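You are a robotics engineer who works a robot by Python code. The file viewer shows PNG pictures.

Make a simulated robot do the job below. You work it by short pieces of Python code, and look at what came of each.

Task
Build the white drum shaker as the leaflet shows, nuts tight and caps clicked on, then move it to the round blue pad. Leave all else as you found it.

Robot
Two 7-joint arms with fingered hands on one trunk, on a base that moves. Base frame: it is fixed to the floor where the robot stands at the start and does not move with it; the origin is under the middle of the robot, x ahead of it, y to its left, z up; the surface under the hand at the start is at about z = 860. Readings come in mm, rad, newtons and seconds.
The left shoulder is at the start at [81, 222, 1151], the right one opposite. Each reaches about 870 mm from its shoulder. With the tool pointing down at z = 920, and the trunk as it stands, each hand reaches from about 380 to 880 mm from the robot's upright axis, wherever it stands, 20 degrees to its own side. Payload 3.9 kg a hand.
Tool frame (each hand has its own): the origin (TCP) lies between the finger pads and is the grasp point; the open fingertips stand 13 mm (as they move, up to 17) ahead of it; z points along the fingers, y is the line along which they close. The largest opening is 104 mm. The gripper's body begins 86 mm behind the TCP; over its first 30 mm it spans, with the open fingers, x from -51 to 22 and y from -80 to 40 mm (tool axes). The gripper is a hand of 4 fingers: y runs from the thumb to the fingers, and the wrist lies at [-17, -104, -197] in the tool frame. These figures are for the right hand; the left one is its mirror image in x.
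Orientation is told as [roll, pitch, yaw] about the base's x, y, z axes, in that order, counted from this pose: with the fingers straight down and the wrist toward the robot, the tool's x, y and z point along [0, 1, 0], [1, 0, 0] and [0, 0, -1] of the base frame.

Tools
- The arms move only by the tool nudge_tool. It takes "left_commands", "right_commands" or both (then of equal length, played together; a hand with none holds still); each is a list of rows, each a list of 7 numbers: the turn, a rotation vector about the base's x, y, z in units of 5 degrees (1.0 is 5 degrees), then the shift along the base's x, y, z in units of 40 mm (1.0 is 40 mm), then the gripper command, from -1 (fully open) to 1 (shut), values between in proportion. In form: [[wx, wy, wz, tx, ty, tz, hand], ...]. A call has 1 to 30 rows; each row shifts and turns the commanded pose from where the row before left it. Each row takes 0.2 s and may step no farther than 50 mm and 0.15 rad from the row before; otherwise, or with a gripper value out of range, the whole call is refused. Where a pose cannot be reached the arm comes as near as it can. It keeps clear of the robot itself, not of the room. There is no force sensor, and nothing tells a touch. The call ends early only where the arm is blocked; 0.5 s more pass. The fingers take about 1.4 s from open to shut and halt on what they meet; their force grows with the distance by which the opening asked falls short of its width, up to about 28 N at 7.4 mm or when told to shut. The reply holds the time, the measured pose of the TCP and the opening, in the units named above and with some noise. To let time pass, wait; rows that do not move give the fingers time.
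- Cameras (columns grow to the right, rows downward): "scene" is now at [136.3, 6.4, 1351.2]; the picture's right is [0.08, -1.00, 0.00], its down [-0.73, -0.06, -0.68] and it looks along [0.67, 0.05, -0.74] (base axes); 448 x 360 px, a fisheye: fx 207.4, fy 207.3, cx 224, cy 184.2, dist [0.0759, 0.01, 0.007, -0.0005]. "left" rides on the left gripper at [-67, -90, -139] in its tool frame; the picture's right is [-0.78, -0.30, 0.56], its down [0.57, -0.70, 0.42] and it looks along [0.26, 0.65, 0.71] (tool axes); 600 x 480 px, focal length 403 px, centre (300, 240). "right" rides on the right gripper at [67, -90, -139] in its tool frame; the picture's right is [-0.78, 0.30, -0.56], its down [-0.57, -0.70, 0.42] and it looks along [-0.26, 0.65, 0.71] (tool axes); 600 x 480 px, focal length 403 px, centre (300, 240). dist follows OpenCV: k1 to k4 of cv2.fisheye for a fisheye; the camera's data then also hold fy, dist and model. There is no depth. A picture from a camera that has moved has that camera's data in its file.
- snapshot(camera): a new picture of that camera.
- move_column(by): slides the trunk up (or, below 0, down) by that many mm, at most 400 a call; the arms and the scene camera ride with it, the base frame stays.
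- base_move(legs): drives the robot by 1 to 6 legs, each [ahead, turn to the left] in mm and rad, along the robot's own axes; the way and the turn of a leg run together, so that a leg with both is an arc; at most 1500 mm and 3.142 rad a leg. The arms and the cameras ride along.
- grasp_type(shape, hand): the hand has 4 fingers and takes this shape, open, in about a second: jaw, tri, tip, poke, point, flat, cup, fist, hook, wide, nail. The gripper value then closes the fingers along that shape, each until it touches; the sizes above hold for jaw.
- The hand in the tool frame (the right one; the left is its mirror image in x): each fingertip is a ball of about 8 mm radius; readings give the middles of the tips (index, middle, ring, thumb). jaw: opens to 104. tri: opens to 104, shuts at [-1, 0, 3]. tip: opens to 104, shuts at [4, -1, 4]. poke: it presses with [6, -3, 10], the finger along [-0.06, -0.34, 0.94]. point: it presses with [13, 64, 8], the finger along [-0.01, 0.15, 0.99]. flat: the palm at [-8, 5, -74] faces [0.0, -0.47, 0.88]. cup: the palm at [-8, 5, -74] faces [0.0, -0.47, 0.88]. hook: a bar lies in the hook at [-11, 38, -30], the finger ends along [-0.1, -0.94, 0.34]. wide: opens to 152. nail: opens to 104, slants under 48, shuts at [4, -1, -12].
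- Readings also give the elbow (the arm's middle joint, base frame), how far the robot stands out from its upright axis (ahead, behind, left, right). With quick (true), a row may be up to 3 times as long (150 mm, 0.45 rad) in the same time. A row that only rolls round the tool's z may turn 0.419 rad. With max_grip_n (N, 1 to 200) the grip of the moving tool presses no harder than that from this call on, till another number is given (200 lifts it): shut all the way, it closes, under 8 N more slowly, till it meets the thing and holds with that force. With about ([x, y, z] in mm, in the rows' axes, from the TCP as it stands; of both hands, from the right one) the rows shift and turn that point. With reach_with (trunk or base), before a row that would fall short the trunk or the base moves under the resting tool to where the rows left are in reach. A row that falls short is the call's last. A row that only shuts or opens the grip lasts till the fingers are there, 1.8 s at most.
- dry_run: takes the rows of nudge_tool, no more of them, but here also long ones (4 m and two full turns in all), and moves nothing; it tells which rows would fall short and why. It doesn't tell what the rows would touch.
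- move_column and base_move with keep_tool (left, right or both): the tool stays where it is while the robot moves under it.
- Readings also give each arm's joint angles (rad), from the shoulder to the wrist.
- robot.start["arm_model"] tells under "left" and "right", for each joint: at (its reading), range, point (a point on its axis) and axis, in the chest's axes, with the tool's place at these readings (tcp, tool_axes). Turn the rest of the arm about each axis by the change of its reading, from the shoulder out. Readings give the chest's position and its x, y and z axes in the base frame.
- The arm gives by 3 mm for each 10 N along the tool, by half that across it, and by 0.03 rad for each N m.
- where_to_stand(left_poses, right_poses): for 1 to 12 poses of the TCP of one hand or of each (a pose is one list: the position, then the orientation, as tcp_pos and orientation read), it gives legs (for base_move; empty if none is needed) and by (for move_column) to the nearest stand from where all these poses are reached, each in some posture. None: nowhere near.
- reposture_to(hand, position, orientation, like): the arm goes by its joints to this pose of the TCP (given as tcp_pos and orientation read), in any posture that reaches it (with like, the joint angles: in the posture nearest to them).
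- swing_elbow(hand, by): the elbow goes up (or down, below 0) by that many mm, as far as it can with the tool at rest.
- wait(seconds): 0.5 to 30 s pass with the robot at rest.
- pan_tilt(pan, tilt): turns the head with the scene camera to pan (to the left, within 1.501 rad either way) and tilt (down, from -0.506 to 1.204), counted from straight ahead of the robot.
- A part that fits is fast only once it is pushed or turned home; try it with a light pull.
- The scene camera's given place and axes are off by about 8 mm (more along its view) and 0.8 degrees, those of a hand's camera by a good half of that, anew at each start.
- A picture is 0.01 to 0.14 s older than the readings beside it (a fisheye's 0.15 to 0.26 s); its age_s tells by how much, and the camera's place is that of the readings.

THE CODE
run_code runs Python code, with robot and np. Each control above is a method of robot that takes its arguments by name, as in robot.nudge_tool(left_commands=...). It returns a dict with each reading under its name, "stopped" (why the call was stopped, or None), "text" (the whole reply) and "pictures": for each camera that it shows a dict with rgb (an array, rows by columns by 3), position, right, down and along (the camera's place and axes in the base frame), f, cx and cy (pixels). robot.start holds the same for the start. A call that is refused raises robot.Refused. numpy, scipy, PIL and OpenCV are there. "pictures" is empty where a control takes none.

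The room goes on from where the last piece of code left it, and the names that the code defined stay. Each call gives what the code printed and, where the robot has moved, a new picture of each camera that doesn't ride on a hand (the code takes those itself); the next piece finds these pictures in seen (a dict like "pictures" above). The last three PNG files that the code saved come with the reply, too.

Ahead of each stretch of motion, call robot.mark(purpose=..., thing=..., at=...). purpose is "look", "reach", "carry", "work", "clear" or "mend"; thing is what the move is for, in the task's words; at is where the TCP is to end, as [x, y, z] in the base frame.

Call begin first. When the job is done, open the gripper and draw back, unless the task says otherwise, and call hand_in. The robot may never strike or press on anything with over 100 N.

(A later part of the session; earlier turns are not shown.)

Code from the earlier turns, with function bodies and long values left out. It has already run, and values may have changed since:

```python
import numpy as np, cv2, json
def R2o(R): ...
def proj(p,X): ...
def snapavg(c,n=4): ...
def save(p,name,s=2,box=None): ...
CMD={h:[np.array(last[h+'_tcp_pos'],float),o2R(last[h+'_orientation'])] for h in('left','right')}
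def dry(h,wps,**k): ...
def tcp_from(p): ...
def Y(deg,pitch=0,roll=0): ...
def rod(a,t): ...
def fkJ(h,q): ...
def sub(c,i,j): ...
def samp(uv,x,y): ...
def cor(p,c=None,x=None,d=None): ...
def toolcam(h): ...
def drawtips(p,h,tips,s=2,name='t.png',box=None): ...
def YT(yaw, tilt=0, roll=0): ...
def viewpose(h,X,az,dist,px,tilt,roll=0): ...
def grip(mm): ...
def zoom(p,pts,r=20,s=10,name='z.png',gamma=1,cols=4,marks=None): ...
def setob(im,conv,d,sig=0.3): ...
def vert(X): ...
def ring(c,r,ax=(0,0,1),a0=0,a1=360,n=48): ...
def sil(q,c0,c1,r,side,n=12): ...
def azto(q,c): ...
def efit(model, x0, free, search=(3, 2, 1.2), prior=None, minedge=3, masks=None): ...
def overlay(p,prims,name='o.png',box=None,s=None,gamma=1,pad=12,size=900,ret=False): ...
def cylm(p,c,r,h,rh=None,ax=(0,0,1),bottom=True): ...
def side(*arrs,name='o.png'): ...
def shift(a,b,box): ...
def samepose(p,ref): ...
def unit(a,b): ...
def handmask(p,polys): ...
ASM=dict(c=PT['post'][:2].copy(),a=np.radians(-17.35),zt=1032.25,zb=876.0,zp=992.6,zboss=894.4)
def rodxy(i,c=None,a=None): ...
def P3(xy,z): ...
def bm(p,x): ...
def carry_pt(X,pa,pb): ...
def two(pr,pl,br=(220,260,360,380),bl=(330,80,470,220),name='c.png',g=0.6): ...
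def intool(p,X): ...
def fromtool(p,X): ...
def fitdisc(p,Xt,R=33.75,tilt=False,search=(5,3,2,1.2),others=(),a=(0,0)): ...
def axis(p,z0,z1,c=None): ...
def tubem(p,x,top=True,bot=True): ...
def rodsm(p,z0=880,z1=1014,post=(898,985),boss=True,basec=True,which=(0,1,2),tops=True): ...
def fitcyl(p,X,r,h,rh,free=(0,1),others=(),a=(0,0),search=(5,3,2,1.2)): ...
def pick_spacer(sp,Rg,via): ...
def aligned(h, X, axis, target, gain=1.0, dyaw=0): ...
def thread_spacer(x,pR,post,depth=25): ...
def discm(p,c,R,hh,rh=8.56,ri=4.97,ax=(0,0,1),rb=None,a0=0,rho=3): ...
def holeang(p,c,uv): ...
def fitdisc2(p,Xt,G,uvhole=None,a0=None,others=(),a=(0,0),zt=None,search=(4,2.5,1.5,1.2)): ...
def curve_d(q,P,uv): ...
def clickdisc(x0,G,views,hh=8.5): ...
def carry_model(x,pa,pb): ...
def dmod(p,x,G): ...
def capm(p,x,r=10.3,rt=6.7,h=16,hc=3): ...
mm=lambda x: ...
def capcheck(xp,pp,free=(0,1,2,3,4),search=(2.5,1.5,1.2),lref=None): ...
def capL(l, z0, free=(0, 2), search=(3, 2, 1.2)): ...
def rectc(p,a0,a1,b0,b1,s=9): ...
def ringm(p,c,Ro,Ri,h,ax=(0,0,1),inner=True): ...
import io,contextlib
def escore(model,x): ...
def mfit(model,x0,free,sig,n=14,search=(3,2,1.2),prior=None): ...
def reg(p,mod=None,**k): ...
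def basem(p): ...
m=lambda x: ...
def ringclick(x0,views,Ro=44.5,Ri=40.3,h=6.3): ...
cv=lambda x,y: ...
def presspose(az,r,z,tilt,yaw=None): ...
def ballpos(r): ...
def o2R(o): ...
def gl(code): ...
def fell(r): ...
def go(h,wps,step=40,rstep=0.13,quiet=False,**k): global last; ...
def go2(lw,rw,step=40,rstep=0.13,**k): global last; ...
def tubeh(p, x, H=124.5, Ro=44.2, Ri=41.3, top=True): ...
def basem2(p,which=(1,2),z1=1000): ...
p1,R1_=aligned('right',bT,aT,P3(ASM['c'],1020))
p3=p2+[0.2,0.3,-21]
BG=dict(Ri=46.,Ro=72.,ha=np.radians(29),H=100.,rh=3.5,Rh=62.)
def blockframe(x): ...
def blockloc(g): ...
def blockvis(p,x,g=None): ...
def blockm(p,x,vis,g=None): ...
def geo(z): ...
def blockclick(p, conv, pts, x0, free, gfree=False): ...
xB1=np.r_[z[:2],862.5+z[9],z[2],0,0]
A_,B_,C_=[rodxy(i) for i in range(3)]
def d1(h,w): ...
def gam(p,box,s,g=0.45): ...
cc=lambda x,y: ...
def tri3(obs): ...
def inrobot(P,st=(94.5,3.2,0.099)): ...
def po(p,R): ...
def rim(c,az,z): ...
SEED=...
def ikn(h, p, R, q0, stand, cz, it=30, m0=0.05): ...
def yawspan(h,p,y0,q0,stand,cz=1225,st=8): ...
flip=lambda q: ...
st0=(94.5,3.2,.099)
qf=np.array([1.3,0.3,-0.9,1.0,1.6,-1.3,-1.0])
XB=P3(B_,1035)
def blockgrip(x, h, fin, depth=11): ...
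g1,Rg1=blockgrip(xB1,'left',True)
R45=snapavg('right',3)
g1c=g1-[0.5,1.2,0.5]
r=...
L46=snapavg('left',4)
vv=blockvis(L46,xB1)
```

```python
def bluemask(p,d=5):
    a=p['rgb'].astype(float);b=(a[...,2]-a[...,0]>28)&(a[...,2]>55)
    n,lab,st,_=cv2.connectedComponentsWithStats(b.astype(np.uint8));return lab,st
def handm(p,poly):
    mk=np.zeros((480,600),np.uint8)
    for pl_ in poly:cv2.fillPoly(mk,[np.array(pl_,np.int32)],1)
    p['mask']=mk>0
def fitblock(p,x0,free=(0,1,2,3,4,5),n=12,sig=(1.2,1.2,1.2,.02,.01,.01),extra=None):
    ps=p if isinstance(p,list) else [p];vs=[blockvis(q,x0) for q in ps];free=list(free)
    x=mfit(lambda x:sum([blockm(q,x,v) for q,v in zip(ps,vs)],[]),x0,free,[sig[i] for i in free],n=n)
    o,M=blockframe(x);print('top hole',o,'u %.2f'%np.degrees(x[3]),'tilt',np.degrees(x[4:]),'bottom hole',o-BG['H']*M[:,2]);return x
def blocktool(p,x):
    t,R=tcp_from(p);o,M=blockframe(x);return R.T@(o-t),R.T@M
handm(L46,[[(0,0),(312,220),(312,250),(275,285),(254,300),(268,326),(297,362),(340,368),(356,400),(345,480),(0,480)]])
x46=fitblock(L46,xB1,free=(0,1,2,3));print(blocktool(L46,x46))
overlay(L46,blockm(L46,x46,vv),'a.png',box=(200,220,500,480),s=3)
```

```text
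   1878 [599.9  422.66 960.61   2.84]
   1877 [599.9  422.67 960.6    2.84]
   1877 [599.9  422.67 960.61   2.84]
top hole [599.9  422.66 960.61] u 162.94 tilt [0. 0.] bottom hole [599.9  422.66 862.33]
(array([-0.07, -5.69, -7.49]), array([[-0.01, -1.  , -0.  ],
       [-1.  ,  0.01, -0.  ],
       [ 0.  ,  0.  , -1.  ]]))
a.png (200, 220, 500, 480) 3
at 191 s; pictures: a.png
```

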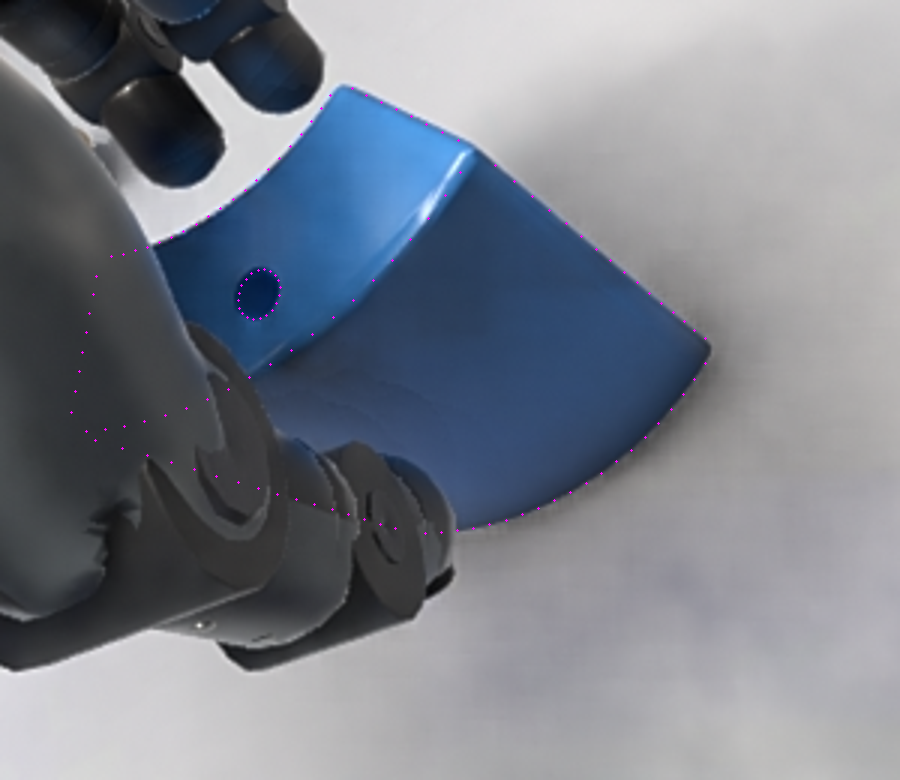

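```python
r=go('left',[(None,None,1)],max_grip_n=10);print(r['left_fingertips'])
wp=np.array([640,130,1095.]);wR=YT(98,8)
qT,n,P=ikn('right',wp,wR,qf,st0,1225,it=80);print(qT,n)
qn=np.array(r['right_joint angles']);print(qn)
Rz=rod([0,0,1],.099)
for s in np.linspace(0,1,11):
    t,Q,_,P=fkJ('right',qn+(qT-qn)*s);W=lambda v:(Rz@v+[94.5,3.2,1225]).round()
    print(W(t),'cam',W(t+Q@[67,-90,-139]),'wrist',W(P[5]),'elbow',W(P[3]))
tc=toolcam('right');cam=dict(tc);cam['position']=wp+wR@tc['position']
for k in('right','down','along'):cam[k]=wR@tc[k]
print(proj(cam,np.array([P3(B_,1032),P3(B_,1131),P3(B_,880),P3(A_,1032),P3(C_,1032)])))
```

```text
left pos [603.  420.2 952.2] ori [-0.004, -0.001, -0.31] open 21.9 err [-0.69  1.87 -0.58] rerr 0.009
[[-7.5, 17.4, 3.5], [10.8, 18.8, 3.5], [29.5, -7.0, -58.7], [0.1, -21.5, 3.0]]
[ 1.16  0.61 -0.75  1.65  1.67 -1.27 -0.48] 0.013909358534307659
[ 2.17  0.37 -1.69  1.35 -1.44  1.69 -1.03]
[ 569.  149. 1125.] cam [ 547.  259. 1264.] wrist [ 480.  207. 1321.] elbow [ 437. -122. 1408.]
[ 487.  237. 1115.] cam [ 521.  281. 1285.] wrist [ 475.  205. 1336.] elbow [ 453. -134. 1387.]
[ 426.  315. 1173.] cam [ 521.  286. 1321.] wrist [ 481.  197. 1354.] elbow [ 467. -146. 1364.]
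[ 419.  366. 1271.] cam [ 548.  272. 1352.] wrist [ 499.  183. 1371.] elbow [ 478. -160. 1340.]
[ 476.  380. 1365.] cam [ 589.  242. 1362.] wrist [ 526.  164. 1382.] elbow [ 487. -174. 1316.]
[ 575.  360. 1413.] cam [ 629.  204. 1346.] wrist [ 559.  140. 1384.] elbow [ 493. -190. 1291.]
[ 678.  318. 1397.] cam [ 653.  163. 1310.] wrist [ 593.  113. 1376.] elbow [ 496. -205. 1266.]
[ 747.  267. 1325.] cam [ 655.  125. 1269.] wrist [ 624.   84. 1358.] elbow [ 496. -221. 1241.]
[ 760.  219. 1229.] cam [ 638.   89. 1237.] wrist [ 649.   56. 1333.] elbow [ 493. -238. 1217.]
[ 718.  175. 1144.] cam [ 612.   53. 1220.] wrist [ 666.   29. 1304.] elbow [ 488. -255. 1193.]
[ 640.  130. 1095.] cam [ 589.   13. 1220.] wrist [ 675.    3. 1275.] elbow [ 480. -271. 1169.]
[[186.84 137.36]
 [260.57  17.1 ]
 [119.89 246.57]
 [211.44 270.99]
 [ 26.45 165.47]]
at 193 s; pictures: scene
```

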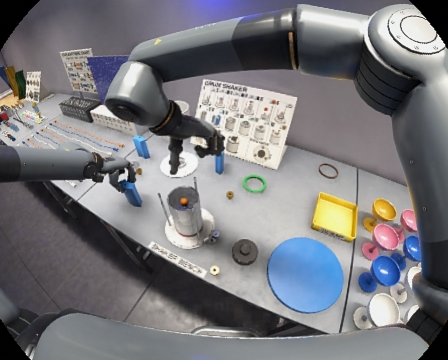

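```python
wp=np.array([648,122,1105.]);wR=YT(98,8)
qT,n,P=ikn('right',wp,wR,qf,st0,1225,it=80)
robot.mark(purpose='reach',thing='blue block',at=[float(v) for v in wp])
try:
    r=robot.reposture_to(hand='right',position=[float(v) for v in wp],orientation=[float(v) for v in R2o(wR)],like=[float(v) for v in qT]);last=r
    CMD['right']=[wp,wR];print(r['text'])
except robot.Refused as e: print('refused',e)
```

```text
time_s: 197.6
left_tcp_pos: [603.0, 420.2, 952.5]
left_orientation: [-0.004, -0.001, -0.31]
left_opening: 21.1
left_shape: tri
left_fingertips: [[-7.5, 17.4, 3.5], [10.8, 18.8, 3.5], [29.6, -5.6, -63.8], [0.1, -21.5, 3.0]]
left_joint angles: [-0.972, 2.292, 0.51, 1.913, 1.922, -0.227, 0.056]
left_elbow: [225.9, 471.2, 1359.7]
right_tcp_pos: [647.9, 122.2, 1105.7]
right_orientation: [-0.001, -0.138, 1.708]
right_opening: 100.7
right_shape: tri
right_fingertips: [[11.8, 57.4, 3.2], [-11.5, 58.2, 5.2], [-30.0, -6.7, -54.1], [0.3, -58.9, 1.8]]
right_joint angles: [1.166, 0.607, -0.712, 1.634, 1.676, -1.311, -0.492]
right_elbow: [478.0, -272.0, 1171.1]
trunk travel left (down, up): [-678.0, 262.0]
robot x, y, heading: [94.5, 3.2, 0.099]
stands out: [630.0, 239.0, 528.0, 388.0]
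chest position: [94.2, 4.6, 1224.7]
chest axes: [[0.9951, 0.0991, -0.0002], [-0.0991, 0.9951, -0.0002], [0.0002, 0.0003, 1.0]]
head pan, tilt: [0.077, 0.829]
at 198 s; pictures: scene
```

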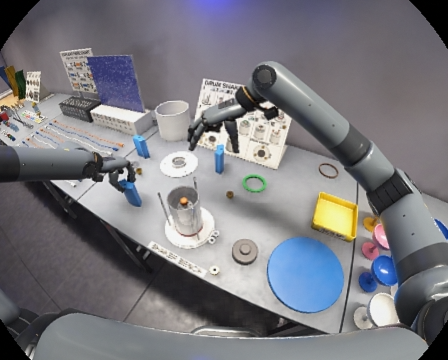

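```python
R47=snapavg('right',5);S47=snapavg('scene',8);L47=snapavg('left',4)
handm(L47,[[(0,0),(322,235),(326,270),(300,290),(254,300),(268,326),(297,345),(335,350),(345,380),(345,480),(0,480)]])
x47=fitblock(L47,x46);BT=blocktool(L47,x47);print(BT)
overlay(L47,blockm(L47,x47,vv),'a.png',box=(200,220,500,480),s=3)
overlay(R47,rodsm(R47,post=None,boss=False)+tubeh(R47,np.r_[ASM['c'],1008,0,0]),'b.png',box=(0,100,320,380),s=3)
def holdpose(BT,hole_bottom,u):
    M=rod([0,0,1],u);R=M@BT[1].T;top=np.array(hole_bottom)+[0,0,BG['H']];return top-R@BT[0],R
pB,RB=holdpose(BT,P3(B_,1040),np.radians(102.6));print(pB,np.degrees(R2o(RB)))
wl=[(CMD['left'][0]+[0,0,10],None,1,10),((595,400,1060),Y(-27),1,40),((560,315,1135),Y(-55),1,40),(pB,RB,1,30)]
print(dry('left',wl+[(pB-[0,0,112],RB)],step=40,rstep=0.13))
```

```text
1675 [597.86 422.57 962.56   2.84   0.    -0.01]
   1674 [597.96 422.6  962.38   2.84   0.    -0.01]
   1674 [597.88 422.56 962.53   2.84   0.    -0.01]
top hole [597.86 422.57 962.56] u 162.87 tilt [ 0.17 -0.3 ] bottom hole [597.57 423.07 864.28]
(array([-1.15, -7.45, -9.12]), array([[-0.01, -1.  , -0.  ],
       [-1.  ,  0.01,  0.  ],
       [-0.  ,  0.  , -1.  ]]))
a.png (200, 220, 500, 480) 3
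b.png (0, 100, 320, 380) 3
[ 531.67  243.33 1129.18] [ -0.25  -0.16 -78.07]
every row is in reach
left fingertips at the last pose, as now bent (base frame): [[528.0, 227.0, 1013.0], [547.0, 230.0, 1013.0], [561.0, 256.0, 1081.0], [528.0, 267.0, 1014.0]]
at 198 s; pictures: scene, a.png, b.png
```

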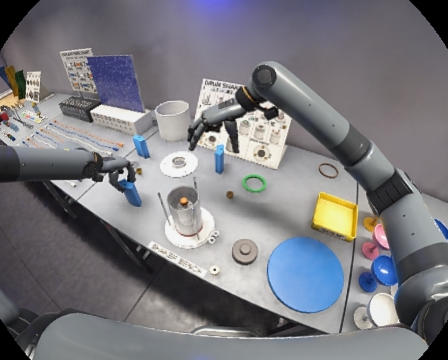

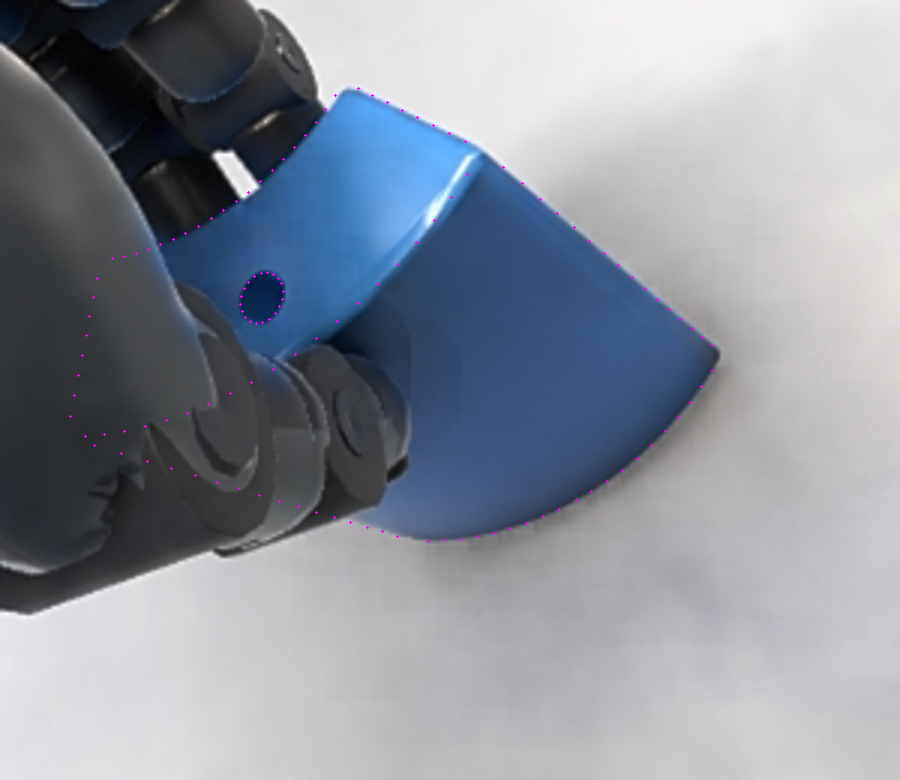

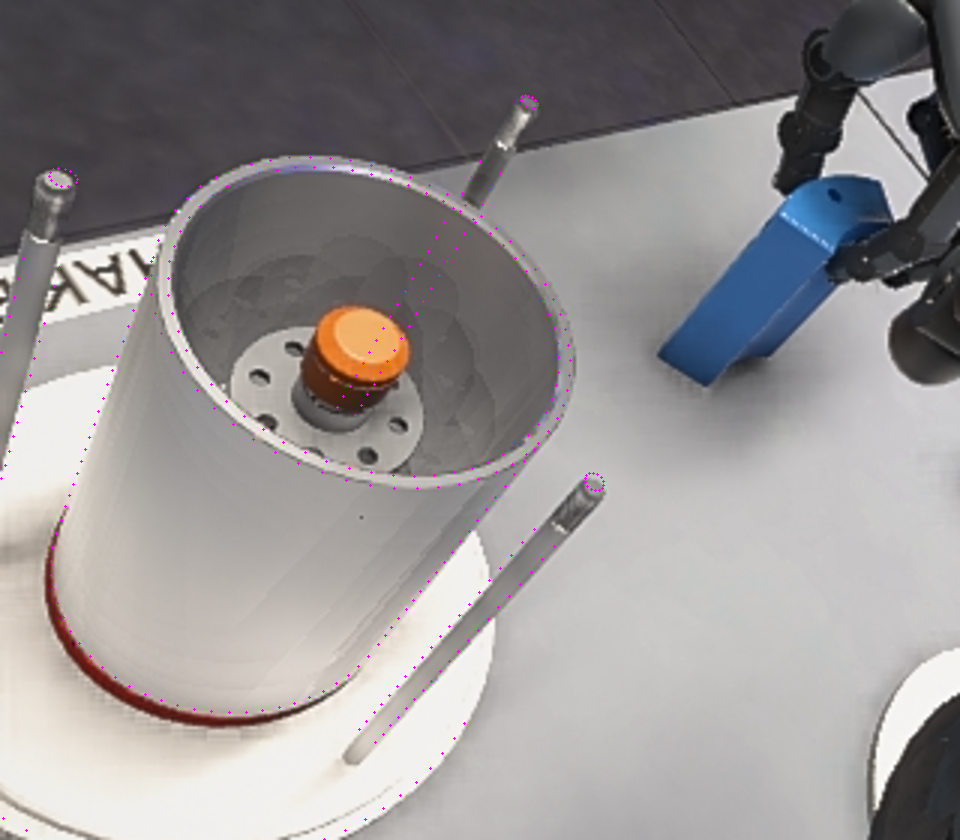

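```python
x47=fitblock(L47,x46,free=(0,1,3,4,5));BT=blocktool(L47,x47);print(BT[0])
pB,RB=holdpose(BT,P3(B_,1040),np.radians(102.6))
robot.mark(purpose='carry',thing='blue block',at=[float(v) for v in pB-[0,0,110]])
wl=[(CMD['left'][0]+[0,0,10],None,1,10),((595,400,1060),Y(-27),1,40),((560,315,1135),Y(-55),1,40),(pB+[5,12,2],rod([0,0,1],0.08)@RB,1,30),(pB,RB,1,15)]
r=go('left',wl,max_grip_n=10);print(r['left_fingertips'],r['left_joint angles'])
L48=snapavg('left',4);R48=snapavg('right',4)
save(L48,'a.png',1.6);save(R48,'b.png',1.6)
```

```text
1626 [599.29 422.82   2.85   0.01  -0.  ]
   1626 [599.26 422.81   2.85   0.01  -0.  ]
   1625 [599.29 422.81   2.85   0.01  -0.  ]
top hole [599.29 422.82 960.61] u 163.20 tilt [ 0.65 -0.1 ] bottom hole [598.17 422.99 862.33]
[-0.47 -6.17 -7.17]
left pos [ 531.9  247.7 1131.4] ori [0.004, -0.008, -1.377] open 21.0 err [1.14 3.3  0.22] rerr 0.009
[[-7.5, 17.4, 3.5], [10.8, 18.8, 3.5], [29.6, -5.6, -63.8], [0.1, -21.5, 3.0]] [-0.737, 2.22, 0.958, 1.963, 2.651, -1.04, -0.991]
at 200 s; pictures: scene, a.png, b.png
```

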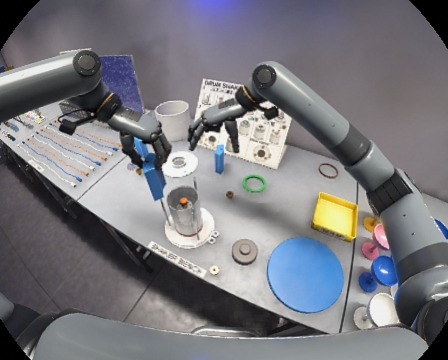

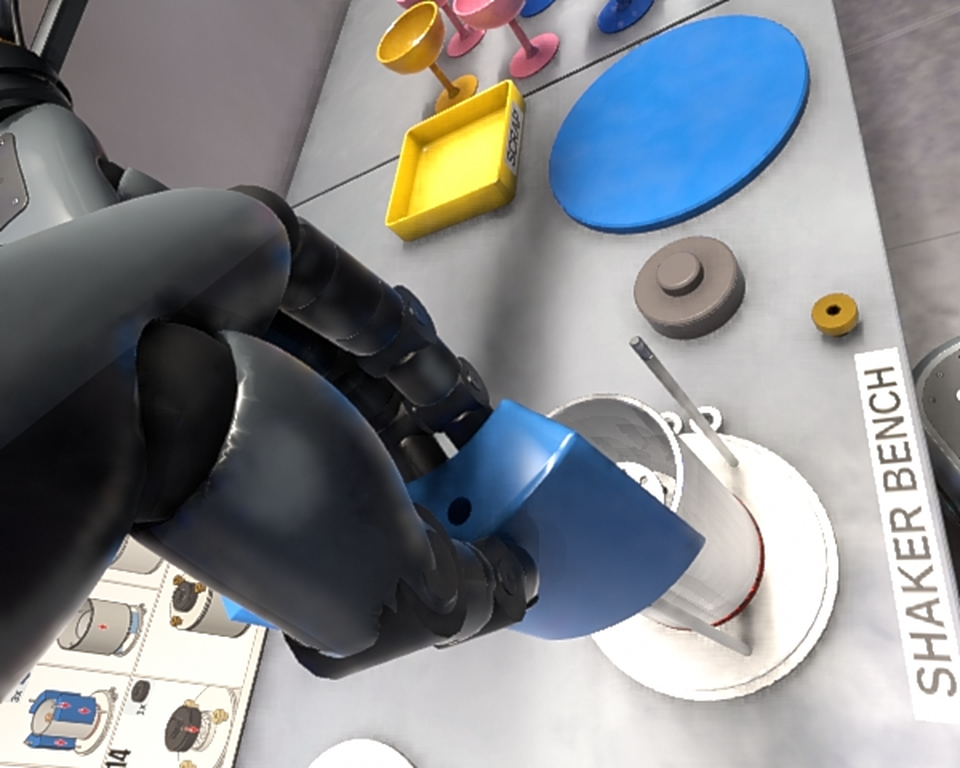

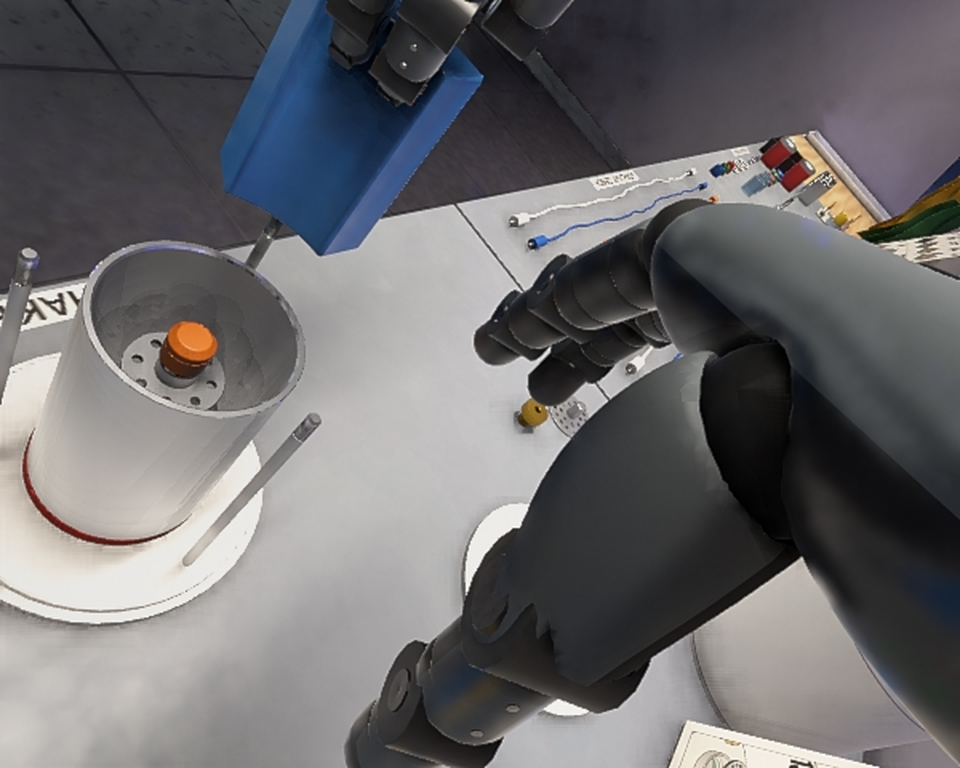

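```python
ASM['ztube']=1008.3;ASM['blocks']=[];ASM['tubec']=np.zeros(2)
def occl(p,P,blocks=(),tube=True):
    c=np.array(cor(p)['position']);d=c-P;L=np.linalg.norm(d,axis=1);d=d/L[:,None]
    S=P[:,None,:]+np.arange(1.5,230,1.5)[None,:,None]*d[:,None,:];hid=np.zeros(len(P),bool)
    if tube:
        r_=np.hypot(S[...,0]-ASM['c'][0],S[...,1]-ASM['c'][1]);hid|=((r_<45.5)&(S[...,2]<ASM['ztube']+1.5)&(S[...,2]>876)).any(1)
    for x in list(blocks)+ASM['blocks']:
        o,M=blockframe(x);Q=(S-o)@M;r_=np.hypot(Q[...,0]+62,Q[...,1]);an=np.abs(np.arctan2(Q[...,1],Q[...,0]+62))
        hid|=((r_>BG['Ri']-2)&(r_<BG['Ro']+2)&(an<BG['ha']+.035)&(Q[...,2]<2)&(Q[...,2]>-BG['H']-2)).any(1)
    return hid
def asmm(p,blocks=(),tube=True):
    q=cor(p);c=ASM['c'];o=[];az=azto(q,P3(c,0))
    for i in range(3):
        for s in(1,-1):o.append(sil(q,P3(rodxy(i),880),P3(rodxy(i),1012),2.85,s,30));o.append(sil(q,P3(rodxy(i),1018),P3(rodxy(i),1029),2.85,s,6))
        o.append(ring(P3(rodxy(i),ASM['zt']),2.05,n=14))
    o.append(ring(P3(c,868.5),79.73,a0=az-100,a1=az+100,n=70))
    P=np.vstack([m[0] for m in o]);T=np.vstack([m[1] for m in o]);k=~occl(p,P,blocks,tube)
    if 'mask' in p:
        uv=proj(q,P);k&=~p['mask'][np.clip(uv[:,1].astype(int),0,p['mask'].shape[0]-1),np.clip(uv[:,0].astype(int),0,p['mask'].shape[1]-1)]
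    return [(p,P[k],T[k])]
def blockfrom(p,BT):
    t,R=tcp_from(p);o=t+R@BT[0];M=R@BT[1];a=M[:,2];return np.r_[o,np.arctan2(M[1,0],M[0,0]),a[0]/a[2],a[1]/a[2]]
x48=blockfrom(L48,BT);L48['mask']=L47['mask']
reg(R47,mod=asmm,sp=1.5,sr=3);print(np.array(R48['position'])-R47['position'],shift(R47,R48) if False else '')
for k in('position','right','down','along','dp'):R48[k]=R47[k]
reg(L48,mod=asmm,blocks=[x48],sp=1.5,sr=3)
handm(R48,[[(200,0),(200,42),(250,70),(285,30),(300,0)]])
x48=fitblock([L48,R48],x48);print('rod',B_)
overlay(L48,asmm(L48,[x48])+blockm(L48,x48,blockvis(L48,x48)),'a.png',box=(240,200,540,450),s=3)
overlay(R48,asmm(R48,[x48])+blockm(R48,x48,blockvis(R48,x48)),'b.png',box=(0,0,320,400),s=3)
```

```text
  reg right [-0.25 -0.47  2.35  1.82 -1.29 -0.21] n 178 inl 173
[ 0.3  0.4 -0.2] 
  reg left [-0.83 -1.03  1.61 -0.91 -0.67 -4.61] n 199 inl 186
   3305 [ 530.42  251.59 1139.53    1.79    0.01    0.01]
   3303 [ 530.43  251.6  1139.54    1.79    0.01    0.01]
   3303 [ 530.43  251.59 1139.55    1.79    0.01    0.01]
top hole [ 530.42  251.59 1139.53] u 102.41 tilt [0.47 0.39] bottom hole [ 529.62  250.93 1041.25]
rod [529.04 250.41]
a.png (240, 200, 540, 450) 3
b.png (0, 0, 320, 400) 3
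at 200 s; pictures: a.png, b.png
```

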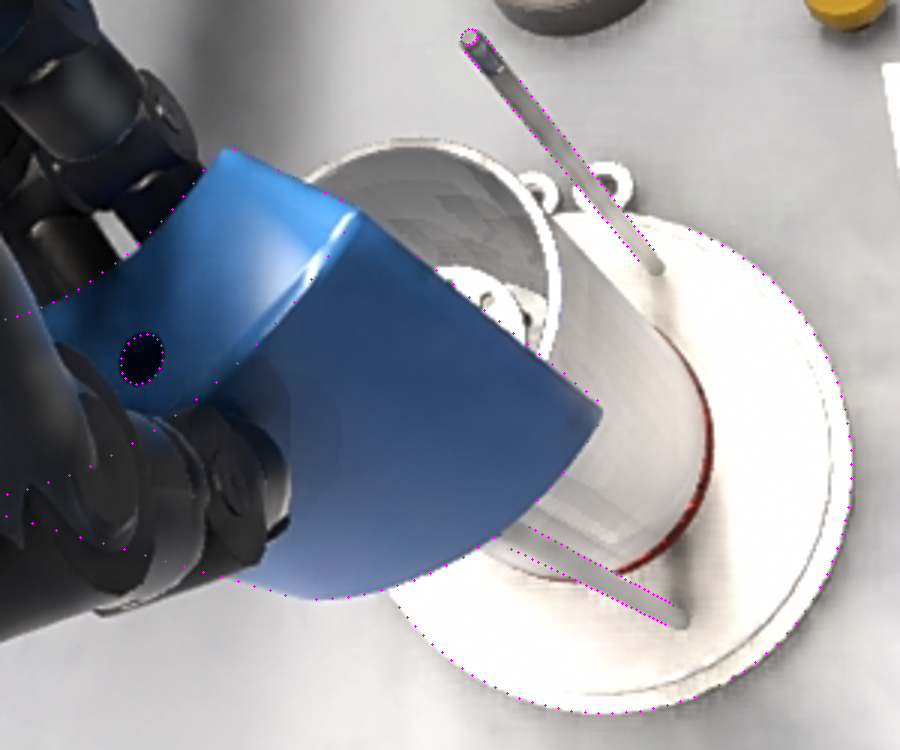

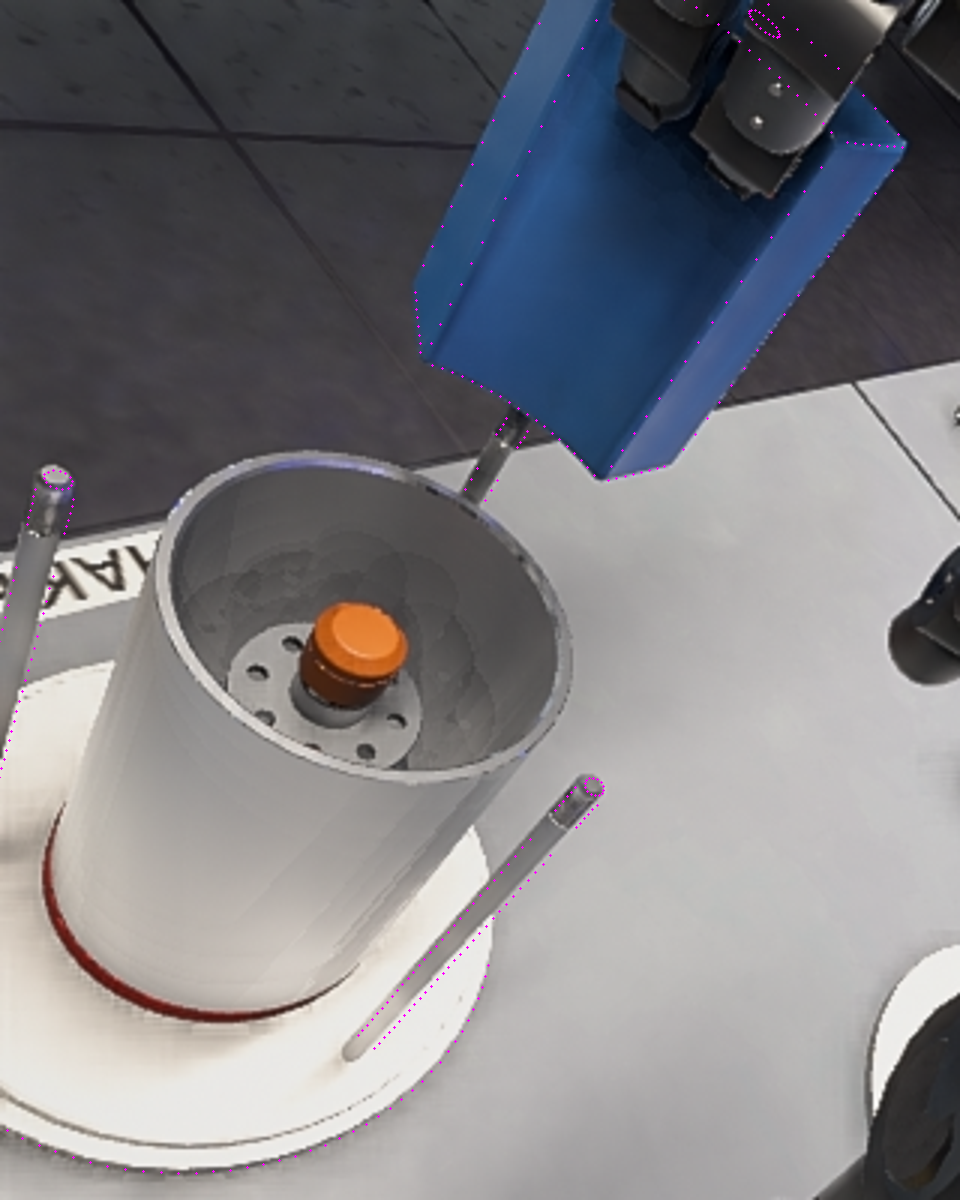

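```python
reg(R48,mod=asmm,blocks=[x48],sp=1.5,sr=3,search=(3,2,1.2))
x48=fitblock([L48,R48],x48);print('rod',B_)
xa_=fitblock([R48],x48);xb_=fitblock([L48],x48)
overlay(R48,asmm(R48,[x48])+blockm(R48,x48,blockvis(R48,x48)),'b.png',box=(0,0,320,400),s=3)
```

```text
reg right [ 0.3  -0.07  2.34  0.49 -1.57 -1.99] n 173 inl 164
   3356 [ 530.8   251.26 1138.96    1.79    0.      0.  ]
   3341 [ 530.81  251.24 1138.97    1.79    0.      0.  ]
   3341 [ 530.81  251.24 1138.96    1.79    0.      0.  ]
top hole [ 530.8   251.26 1138.96] u 102.83 tilt [0.22 0.28] bottom hole [ 530.42  250.78 1040.68]
rod [529.04 250.41]
   1776 [ 531.34  249.32 1139.98    1.8     0.01   -0.  ]
   1776 [ 531.37  249.18 1140.05    1.8     0.01   -0.  ]
   1776 [ 531.39  249.04 1140.1     1.8     0.01   -0.01]
top hole [ 531.34  249.32 1139.98] u 102.92 tilt [ 0.43 -0.19] bottom hole [ 530.59  249.65 1041.7 ]
   1674 [ 530.19  251.78 1140.03    1.78    0.      0.01]
   1674 [ 530.15  251.81 1140.11    1.78    0.      0.01]
   1674 [ 530.14  251.82 1140.11    1.78    0.      0.01]
top hole [ 530.19  251.78 1140.03] u 101.88 tilt [0.04 0.33] bottom hole [ 530.11  251.21 1041.75]
b.png (0, 0, 320, 400) 3
at 200 s; pictures: b.png
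```

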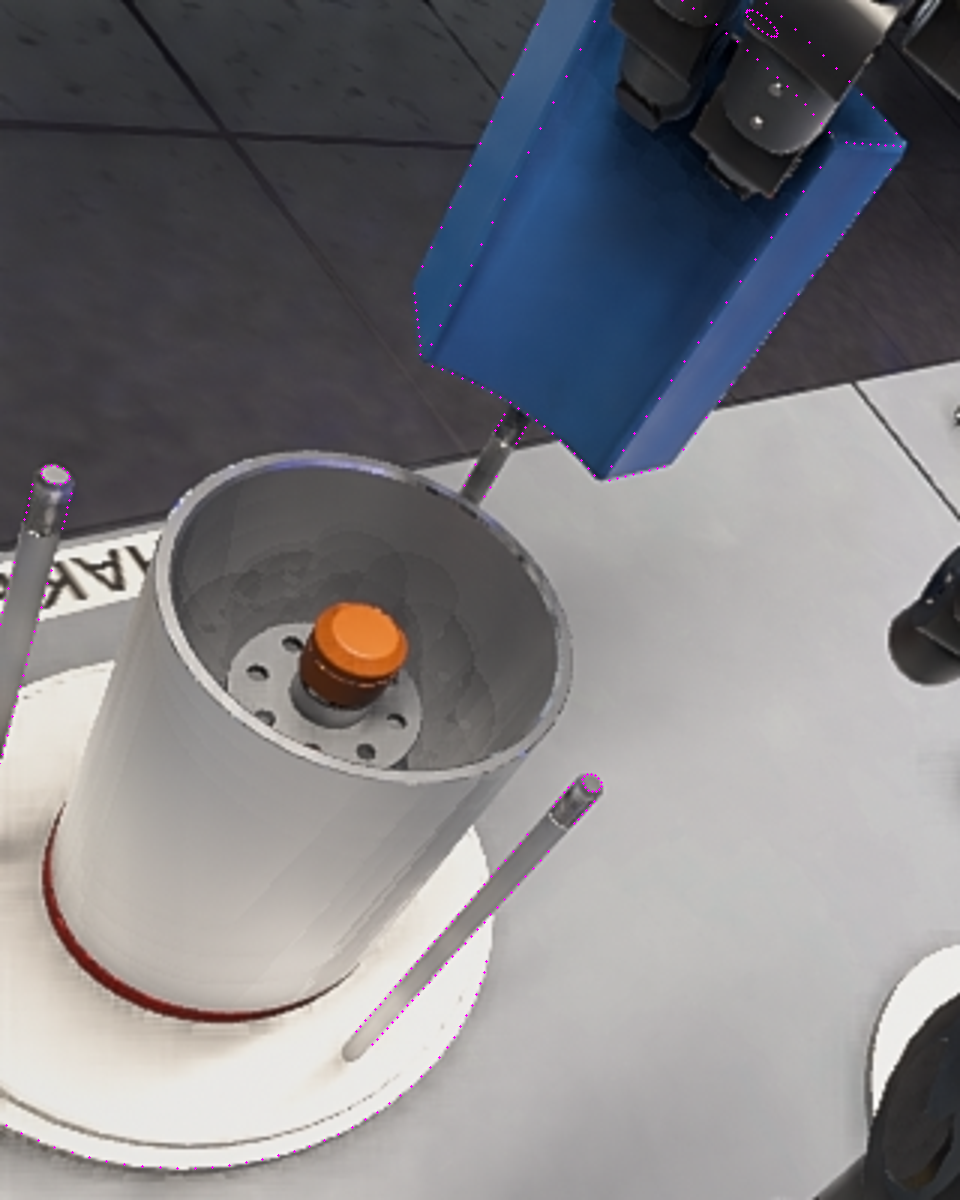

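```python
def blockbot(x):
    o,M=blockframe(x);return o-BG['H']*M[:,2],M[:,2]
def lookblock(h,obs,xg,maskh,masko=None,show_=True):
    Ph=snapavg(h,4);Ph['mask']=maskh;ps=[Ph]
    reg(Ph,mod=asmm,blocks=[xg],sp=1.5,sr=3,search=(4,2.5,1.2))
    if obs:
        Po=snapavg(obs,4);ps.append(Po)
        if masko is not None:Po['mask']=masko
        reg(Po,mod=asmm,blocks=[xg],sp=1.5,sr=3,search=(4,2.5,1.2))
    x=fitblock(ps,xg,n=8);print('in tool',blocktool(Ph,x)[0])
    if show_:
        for p,n in zip(ps,'ab'):overlay(p,asmm(p,[x])+blockm(p,x,blockvis(p,x)),n+'.png',size=800)
    return x,ps
b,a_=blockbot(x48)
pn,Rn=aligned('left',b,a_,P3(B_,1035))
r=go('left',[(pn,Rn,1,4)],max_grip_n=10)
x49,(L49,R49)=lookblock('left','right',np.r_[B_,1035+BG['H'],np.radians(102.6),0,0],L47['mask'],R48['mask']);print(B_)
```

```text
left pos [ 529.   247.2 1126.4] ori [0.004, -0.006, -1.376] open 21.3 err [-0.03  3.61  0.93] rerr 0.008
  reg left [-0.16 -0.09  2.52 -0.71  5.47  1.14] n 196 inl 185
  reg right [ 0.13 -0.59  2.15  1.58 -1.25 -0.4 ] n 170 inl 163
   3369 [ 528.27  251.46 1133.47    1.81   -0.01    0.  ]
   3362 [ 528.26  251.46 1133.43    1.8    -0.01    0.  ]
   3353 [ 528.23  251.47 1133.41    1.8    -0.01    0.  ]
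top hole [ 528.27  251.46 1133.47] u 103.54 tilt [-0.68  0.22] bottom hole [ 529.43  251.08 1035.2 ]
in tool [-0.91 -5.87 -6.27]
a.png (212, 194, 531, 448) 2
b.png (-58, -39, 304, 402) 1
[529.04 250.41]
at 201 s; pictures: scene, a.png, b.png
```

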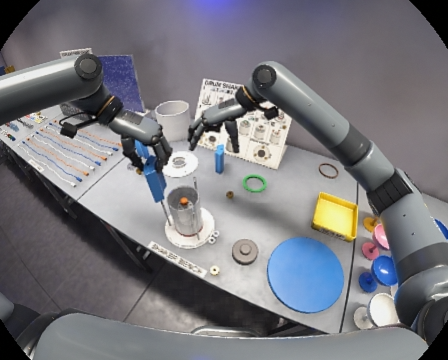

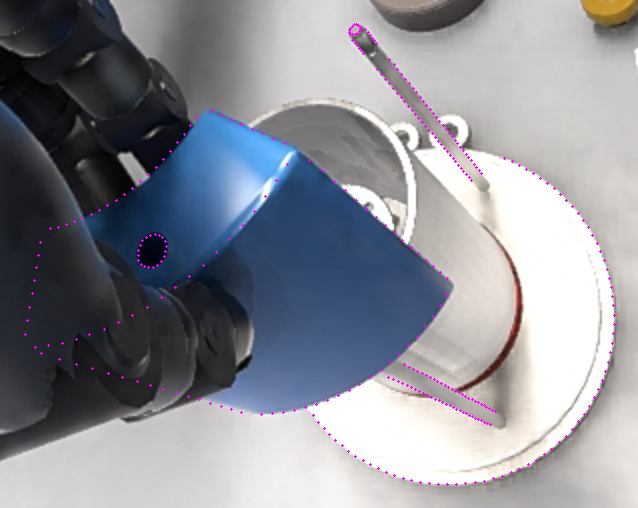

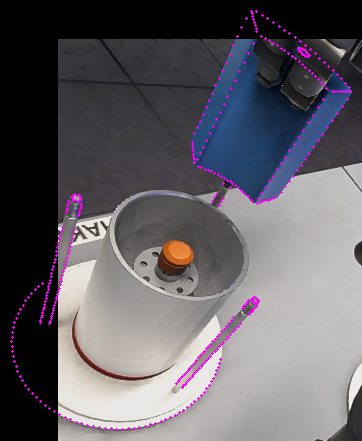

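```python
def mreg(p,n=8,mod=None,sp=1.5,sr=3,search=(3,2,1.2),**k):
    mod=mod or asmm;rg=np.random.default_rng(1);out=[];d0=np.array(p.get('dp',np.zeros(6)))
    p['dp']=np.zeros(6);M=mod(p,**k)
    for i in range(n):
        p['dp']=d0.copy() if i==0 else np.zeros(6) if i==1 else rg.normal(size=6)*[1.2,1.2,1.2,1.5,1.5,1.5]
        with contextlib.redirect_stdout(io.StringIO()):reg(p,mod=lambda p:M,sp=sp,sr=sr,search=search)
        out.append((escore(lambda x:M,None),p['dp'].copy()))
    out.sort(key=lambda t:-t[0]);p['dp']=out[0][1];print('  mreg',p['cam'],[round(o[0]) for o in out],p['dp'])
mreg(L49,blocks=[x49]);mreg(R49,blocks=[x49])
x49=fitblock([L49,R49],x49,n=8);print(B_)
overlay(L49,asmm(L49,[x49])+blockm(L49,x49,blockvis(L49,x49)),'a.png',box=(240,200,540,450),s=3)
```

```text
mreg left [4439, 4439, 4439, 4437, 4436, 4436, 4436, 4424] [-0.15 -0.07  2.53 -0.66  5.5   1.19]
  mreg right [4060, 4060, 4060, 4060, 4059, 4059, 4059, 1626] [ 0.09 -0.57  2.09  1.65 -1.09 -0.36]
   3356 [ 528.18  251.53 1133.47    1.8    -0.01    0.  ]
   3352 [ 528.18  251.55 1133.47    1.8    -0.01    0.  ]
   3344 [ 528.22  251.5  1133.41    1.8    -0.01    0.  ]
top hole [ 528.18  251.53 1133.47] u 103.33 tilt [-0.72  0.21] bottom hole [ 529.41  251.17 1035.2 ]
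[529.04 250.41]
a.png (240, 200, 540, 450) 3
at 201 s; pictures: a.png
```

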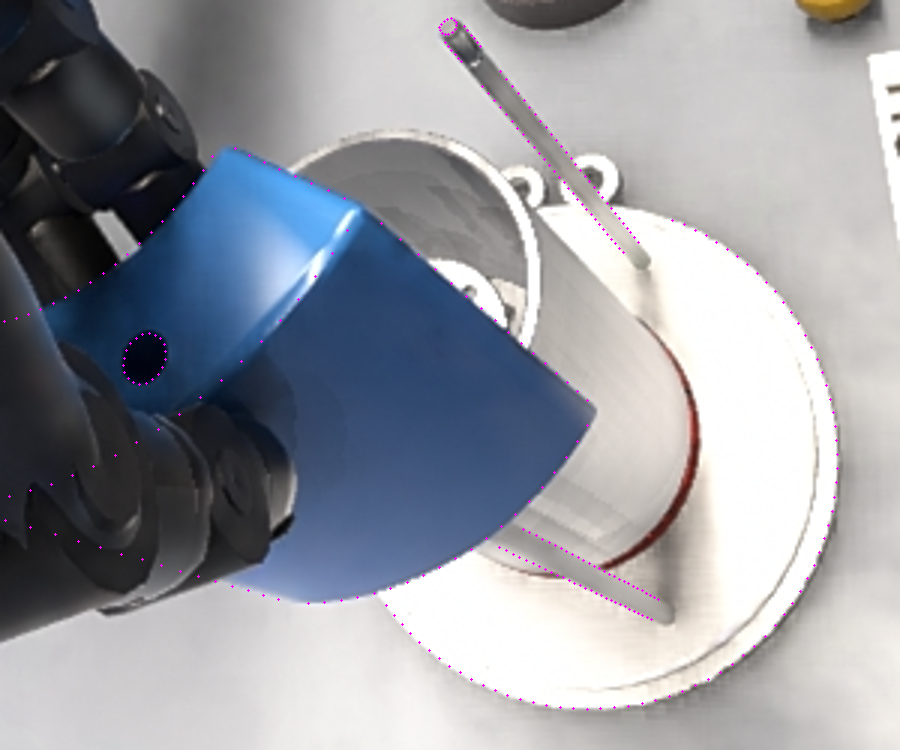

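```python
pn2=pn+[-0.3,-0.6,0]
r=go('left',[(pn2+[0,0,-2],Rn,1,2),(pn2+[0,0,-13],Rn,1,4)],max_grip_n=10)
x50,(L50,R50)=lookblock('left','right',np.r_[B_,1022+BG['H'],np.radians(102.6),0,0],L47['mask'],R48['mask']);print(B_)
```

```text
left pos [ 529.8  245.  1112.8] ori [0.004, -0.006, -1.376] open 21.3 err [1.07 2.01 0.33] rerr 0.008
  reg left [-1.35  0.05  1.99 -0.2   1.03 -0.06] n 194 inl 182
  reg right [ 0.01 -0.74  2.13  1.34 -1.47 -0.43] n 167 inl 161
   3517 [ 528.48  250.35 1121.17    1.81   -0.01    0.  ]
   3510 [ 528.45  250.39 1121.21    1.81   -0.01    0.  ]
   3510 [ 528.45  250.38 1121.19    1.81   -0.01    0.  ]
top hole [ 528.48  250.35 1121.17] u 103.53 tilt [-0.57  0.18] bottom hole [ 529.46  250.05 1022.89]
in tool [ 0.67 -5.07 -6.51]
a.png (213, 187, 529, 448) 2
b.png (-57, -19, 292, 402) 1
[529.04 250.41]
at 203 s; pictures: scene, a.png, b.png
```

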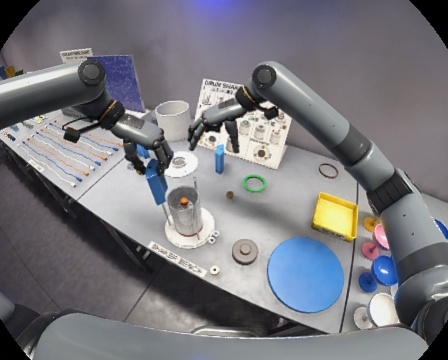

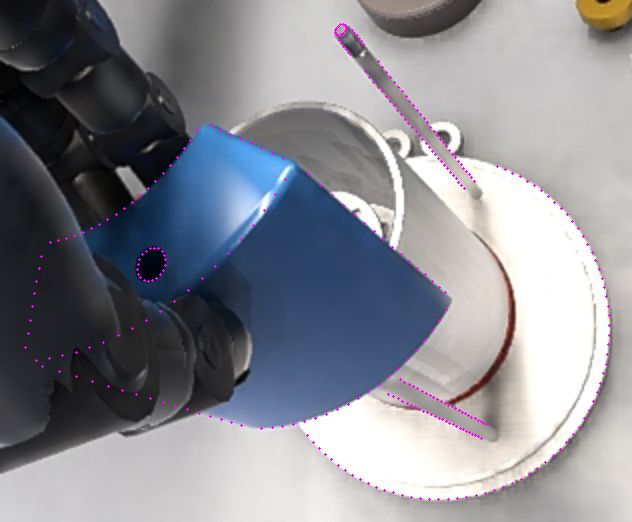

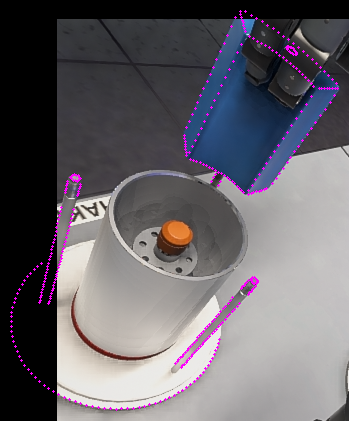

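```python
b,a_=blockbot(x50)
pn,Rn=aligned('left',b,a_,P3(B_,1012),gain=0.7,dyaw=np.radians(-0.7))
pe=pn+[0,0,932-1012]
r=go('left',[(pn,Rn,1,11),(pn+[0,0,-12],Rn,1,6),(pe+[0,0,8],Rn,1,20),(pe,Rn,1,8)],max_grip_n=10)
x51,(L51,R51)=lookblock('left','right',np.r_[B_,932+BG['H'],np.radians(102.6),0,0],L47['mask'],None)
save(R51,'c.png',3,(0,60,320,400))
```

```text
left pos [ 529.2  245.4 1022.1] ori [0.001, 0.002, -1.384] open 21.1 err [0.36 2.25 0.53] rerr 0.006
  reg left [-1.07 -1.32 -1.05 -0.57  1.92  1.28] n 153 inl 147
  reg right [-0.   -0.67  2.11  1.31 -1.14 -0.42] n 161 inl 157
   2794 [ 528.77  250.44 1030.62    1.77   -0.01   -0.01]
   2788 [ 528.8   250.37 1030.58    1.77   -0.01   -0.01]
   2771 [ 528.82  250.31 1030.49    1.77   -0.01   -0.01]
top hole [ 528.77  250.44 1030.62] u 101.38 tilt [-0.37 -0.32] bottom hole [529.41 250.98 932.34]
in tool [-0.79 -6.   -8.47]
a.png (213, 99, 503, 436) 2
b.png (-58, 94, 225, 401) 2
at 204 s; pictures: scene, a.png, b.png, c.png
```

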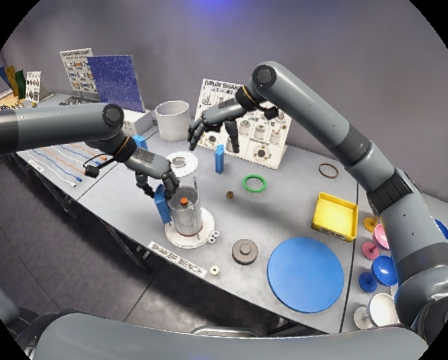

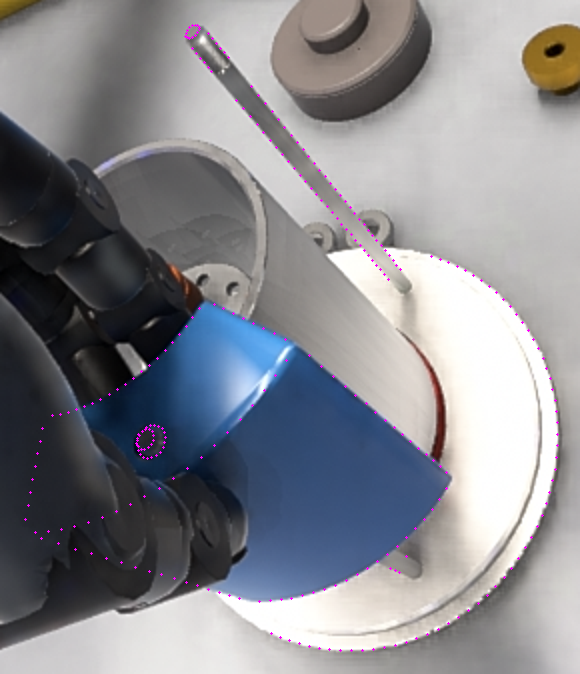

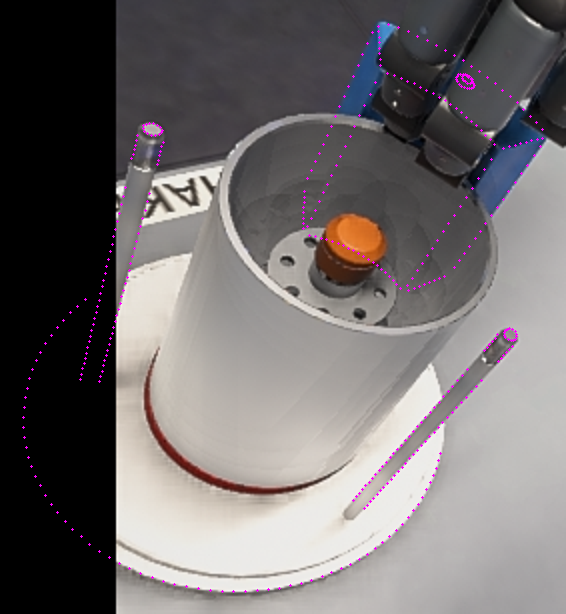

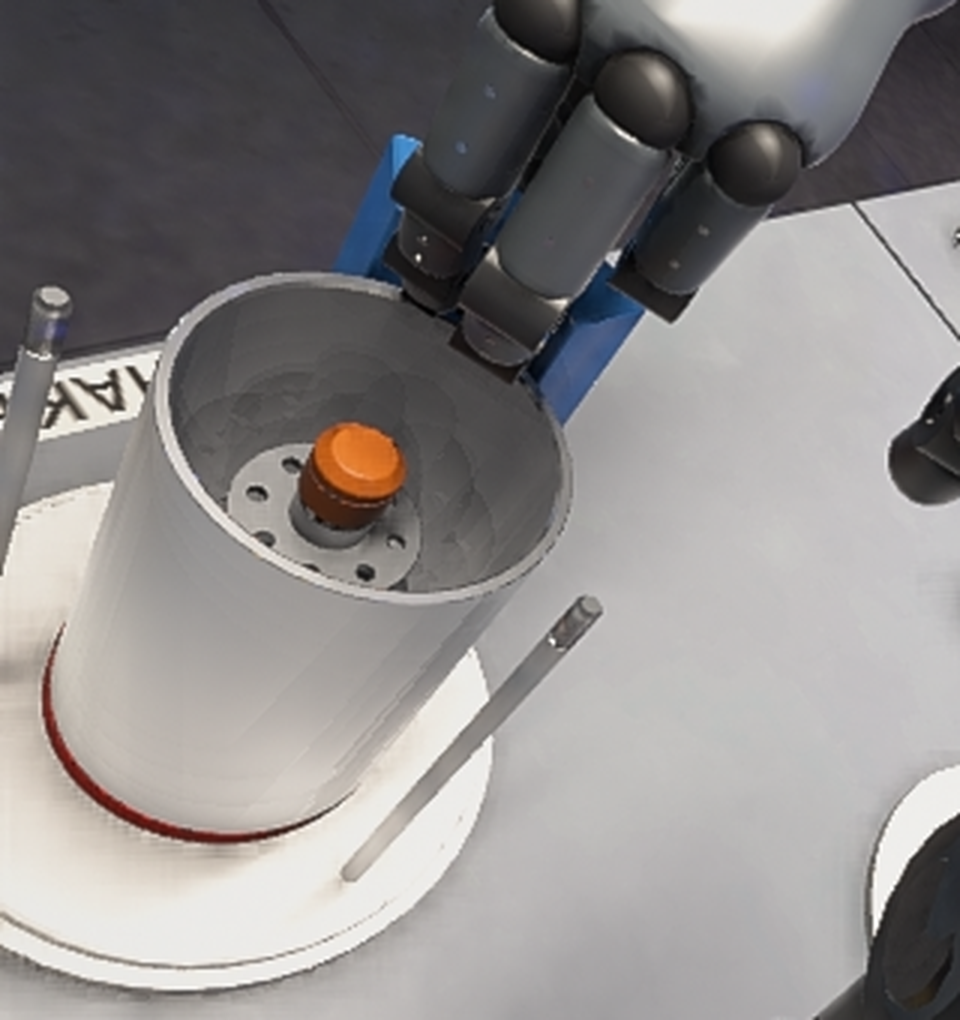

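```python
robot.mark(purpose='clear',thing='blue block',at=[float(v) for v in pe+[0,0,40]])
r=go('left',[(None,None,grip(44))],max_grip_n=10)
r=go('left',[(pe+[0,0,36],Rn,grip(44),18)],max_grip_n=10)
L52=snapavg('left',4);R52=snapavg('right',4)
handm(L52,[[(0,0),(322,215),(326,250),(280,275),(254,290),(268,326),(297,345),(335,350),(350,380),(350,480),(0,480)]])
xs=np.r_[B_,875.7+BG['H'],np.radians(102.6),0,0]
reg(L52,mod=asmm,blocks=[xs],sp=1.5,sr=3)
x52=fitblock(L52,xs,free=(2,3),n=8)
overlay(L52,asmm(L52,[x52])+blockm(L52,x52,blockvis(L52,x52)),'a.png',box=(220,120,540,450),s=3)
```

```text
left pos [ 529.1  245.6 1022. ] ori [0.003, 0.002, -1.384] open 42.4 err [0.26 2.45 0.43] rerr 0.006
left pos [ 529.4  245.9 1057.4] ori [0.003, 0.002, -1.384] open 42.6 err [ 0.56  2.75 -0.17] rerr 0.006
  reg left [-0.34  0.73  0.9   0.96 -0.01  0.  ] n 183 inl 170
   2095 [973.23   1.78]
   2095 [973.23   1.78]
   2095 [973.23   1.78]
top hole [529.04 250.41 973.23] u 102.26 tilt [0. 0.] bottom hole [529.04 250.41 874.95]
a.png (220, 120, 540, 450) 3
at 207 s; pictures: scene, a.png
```

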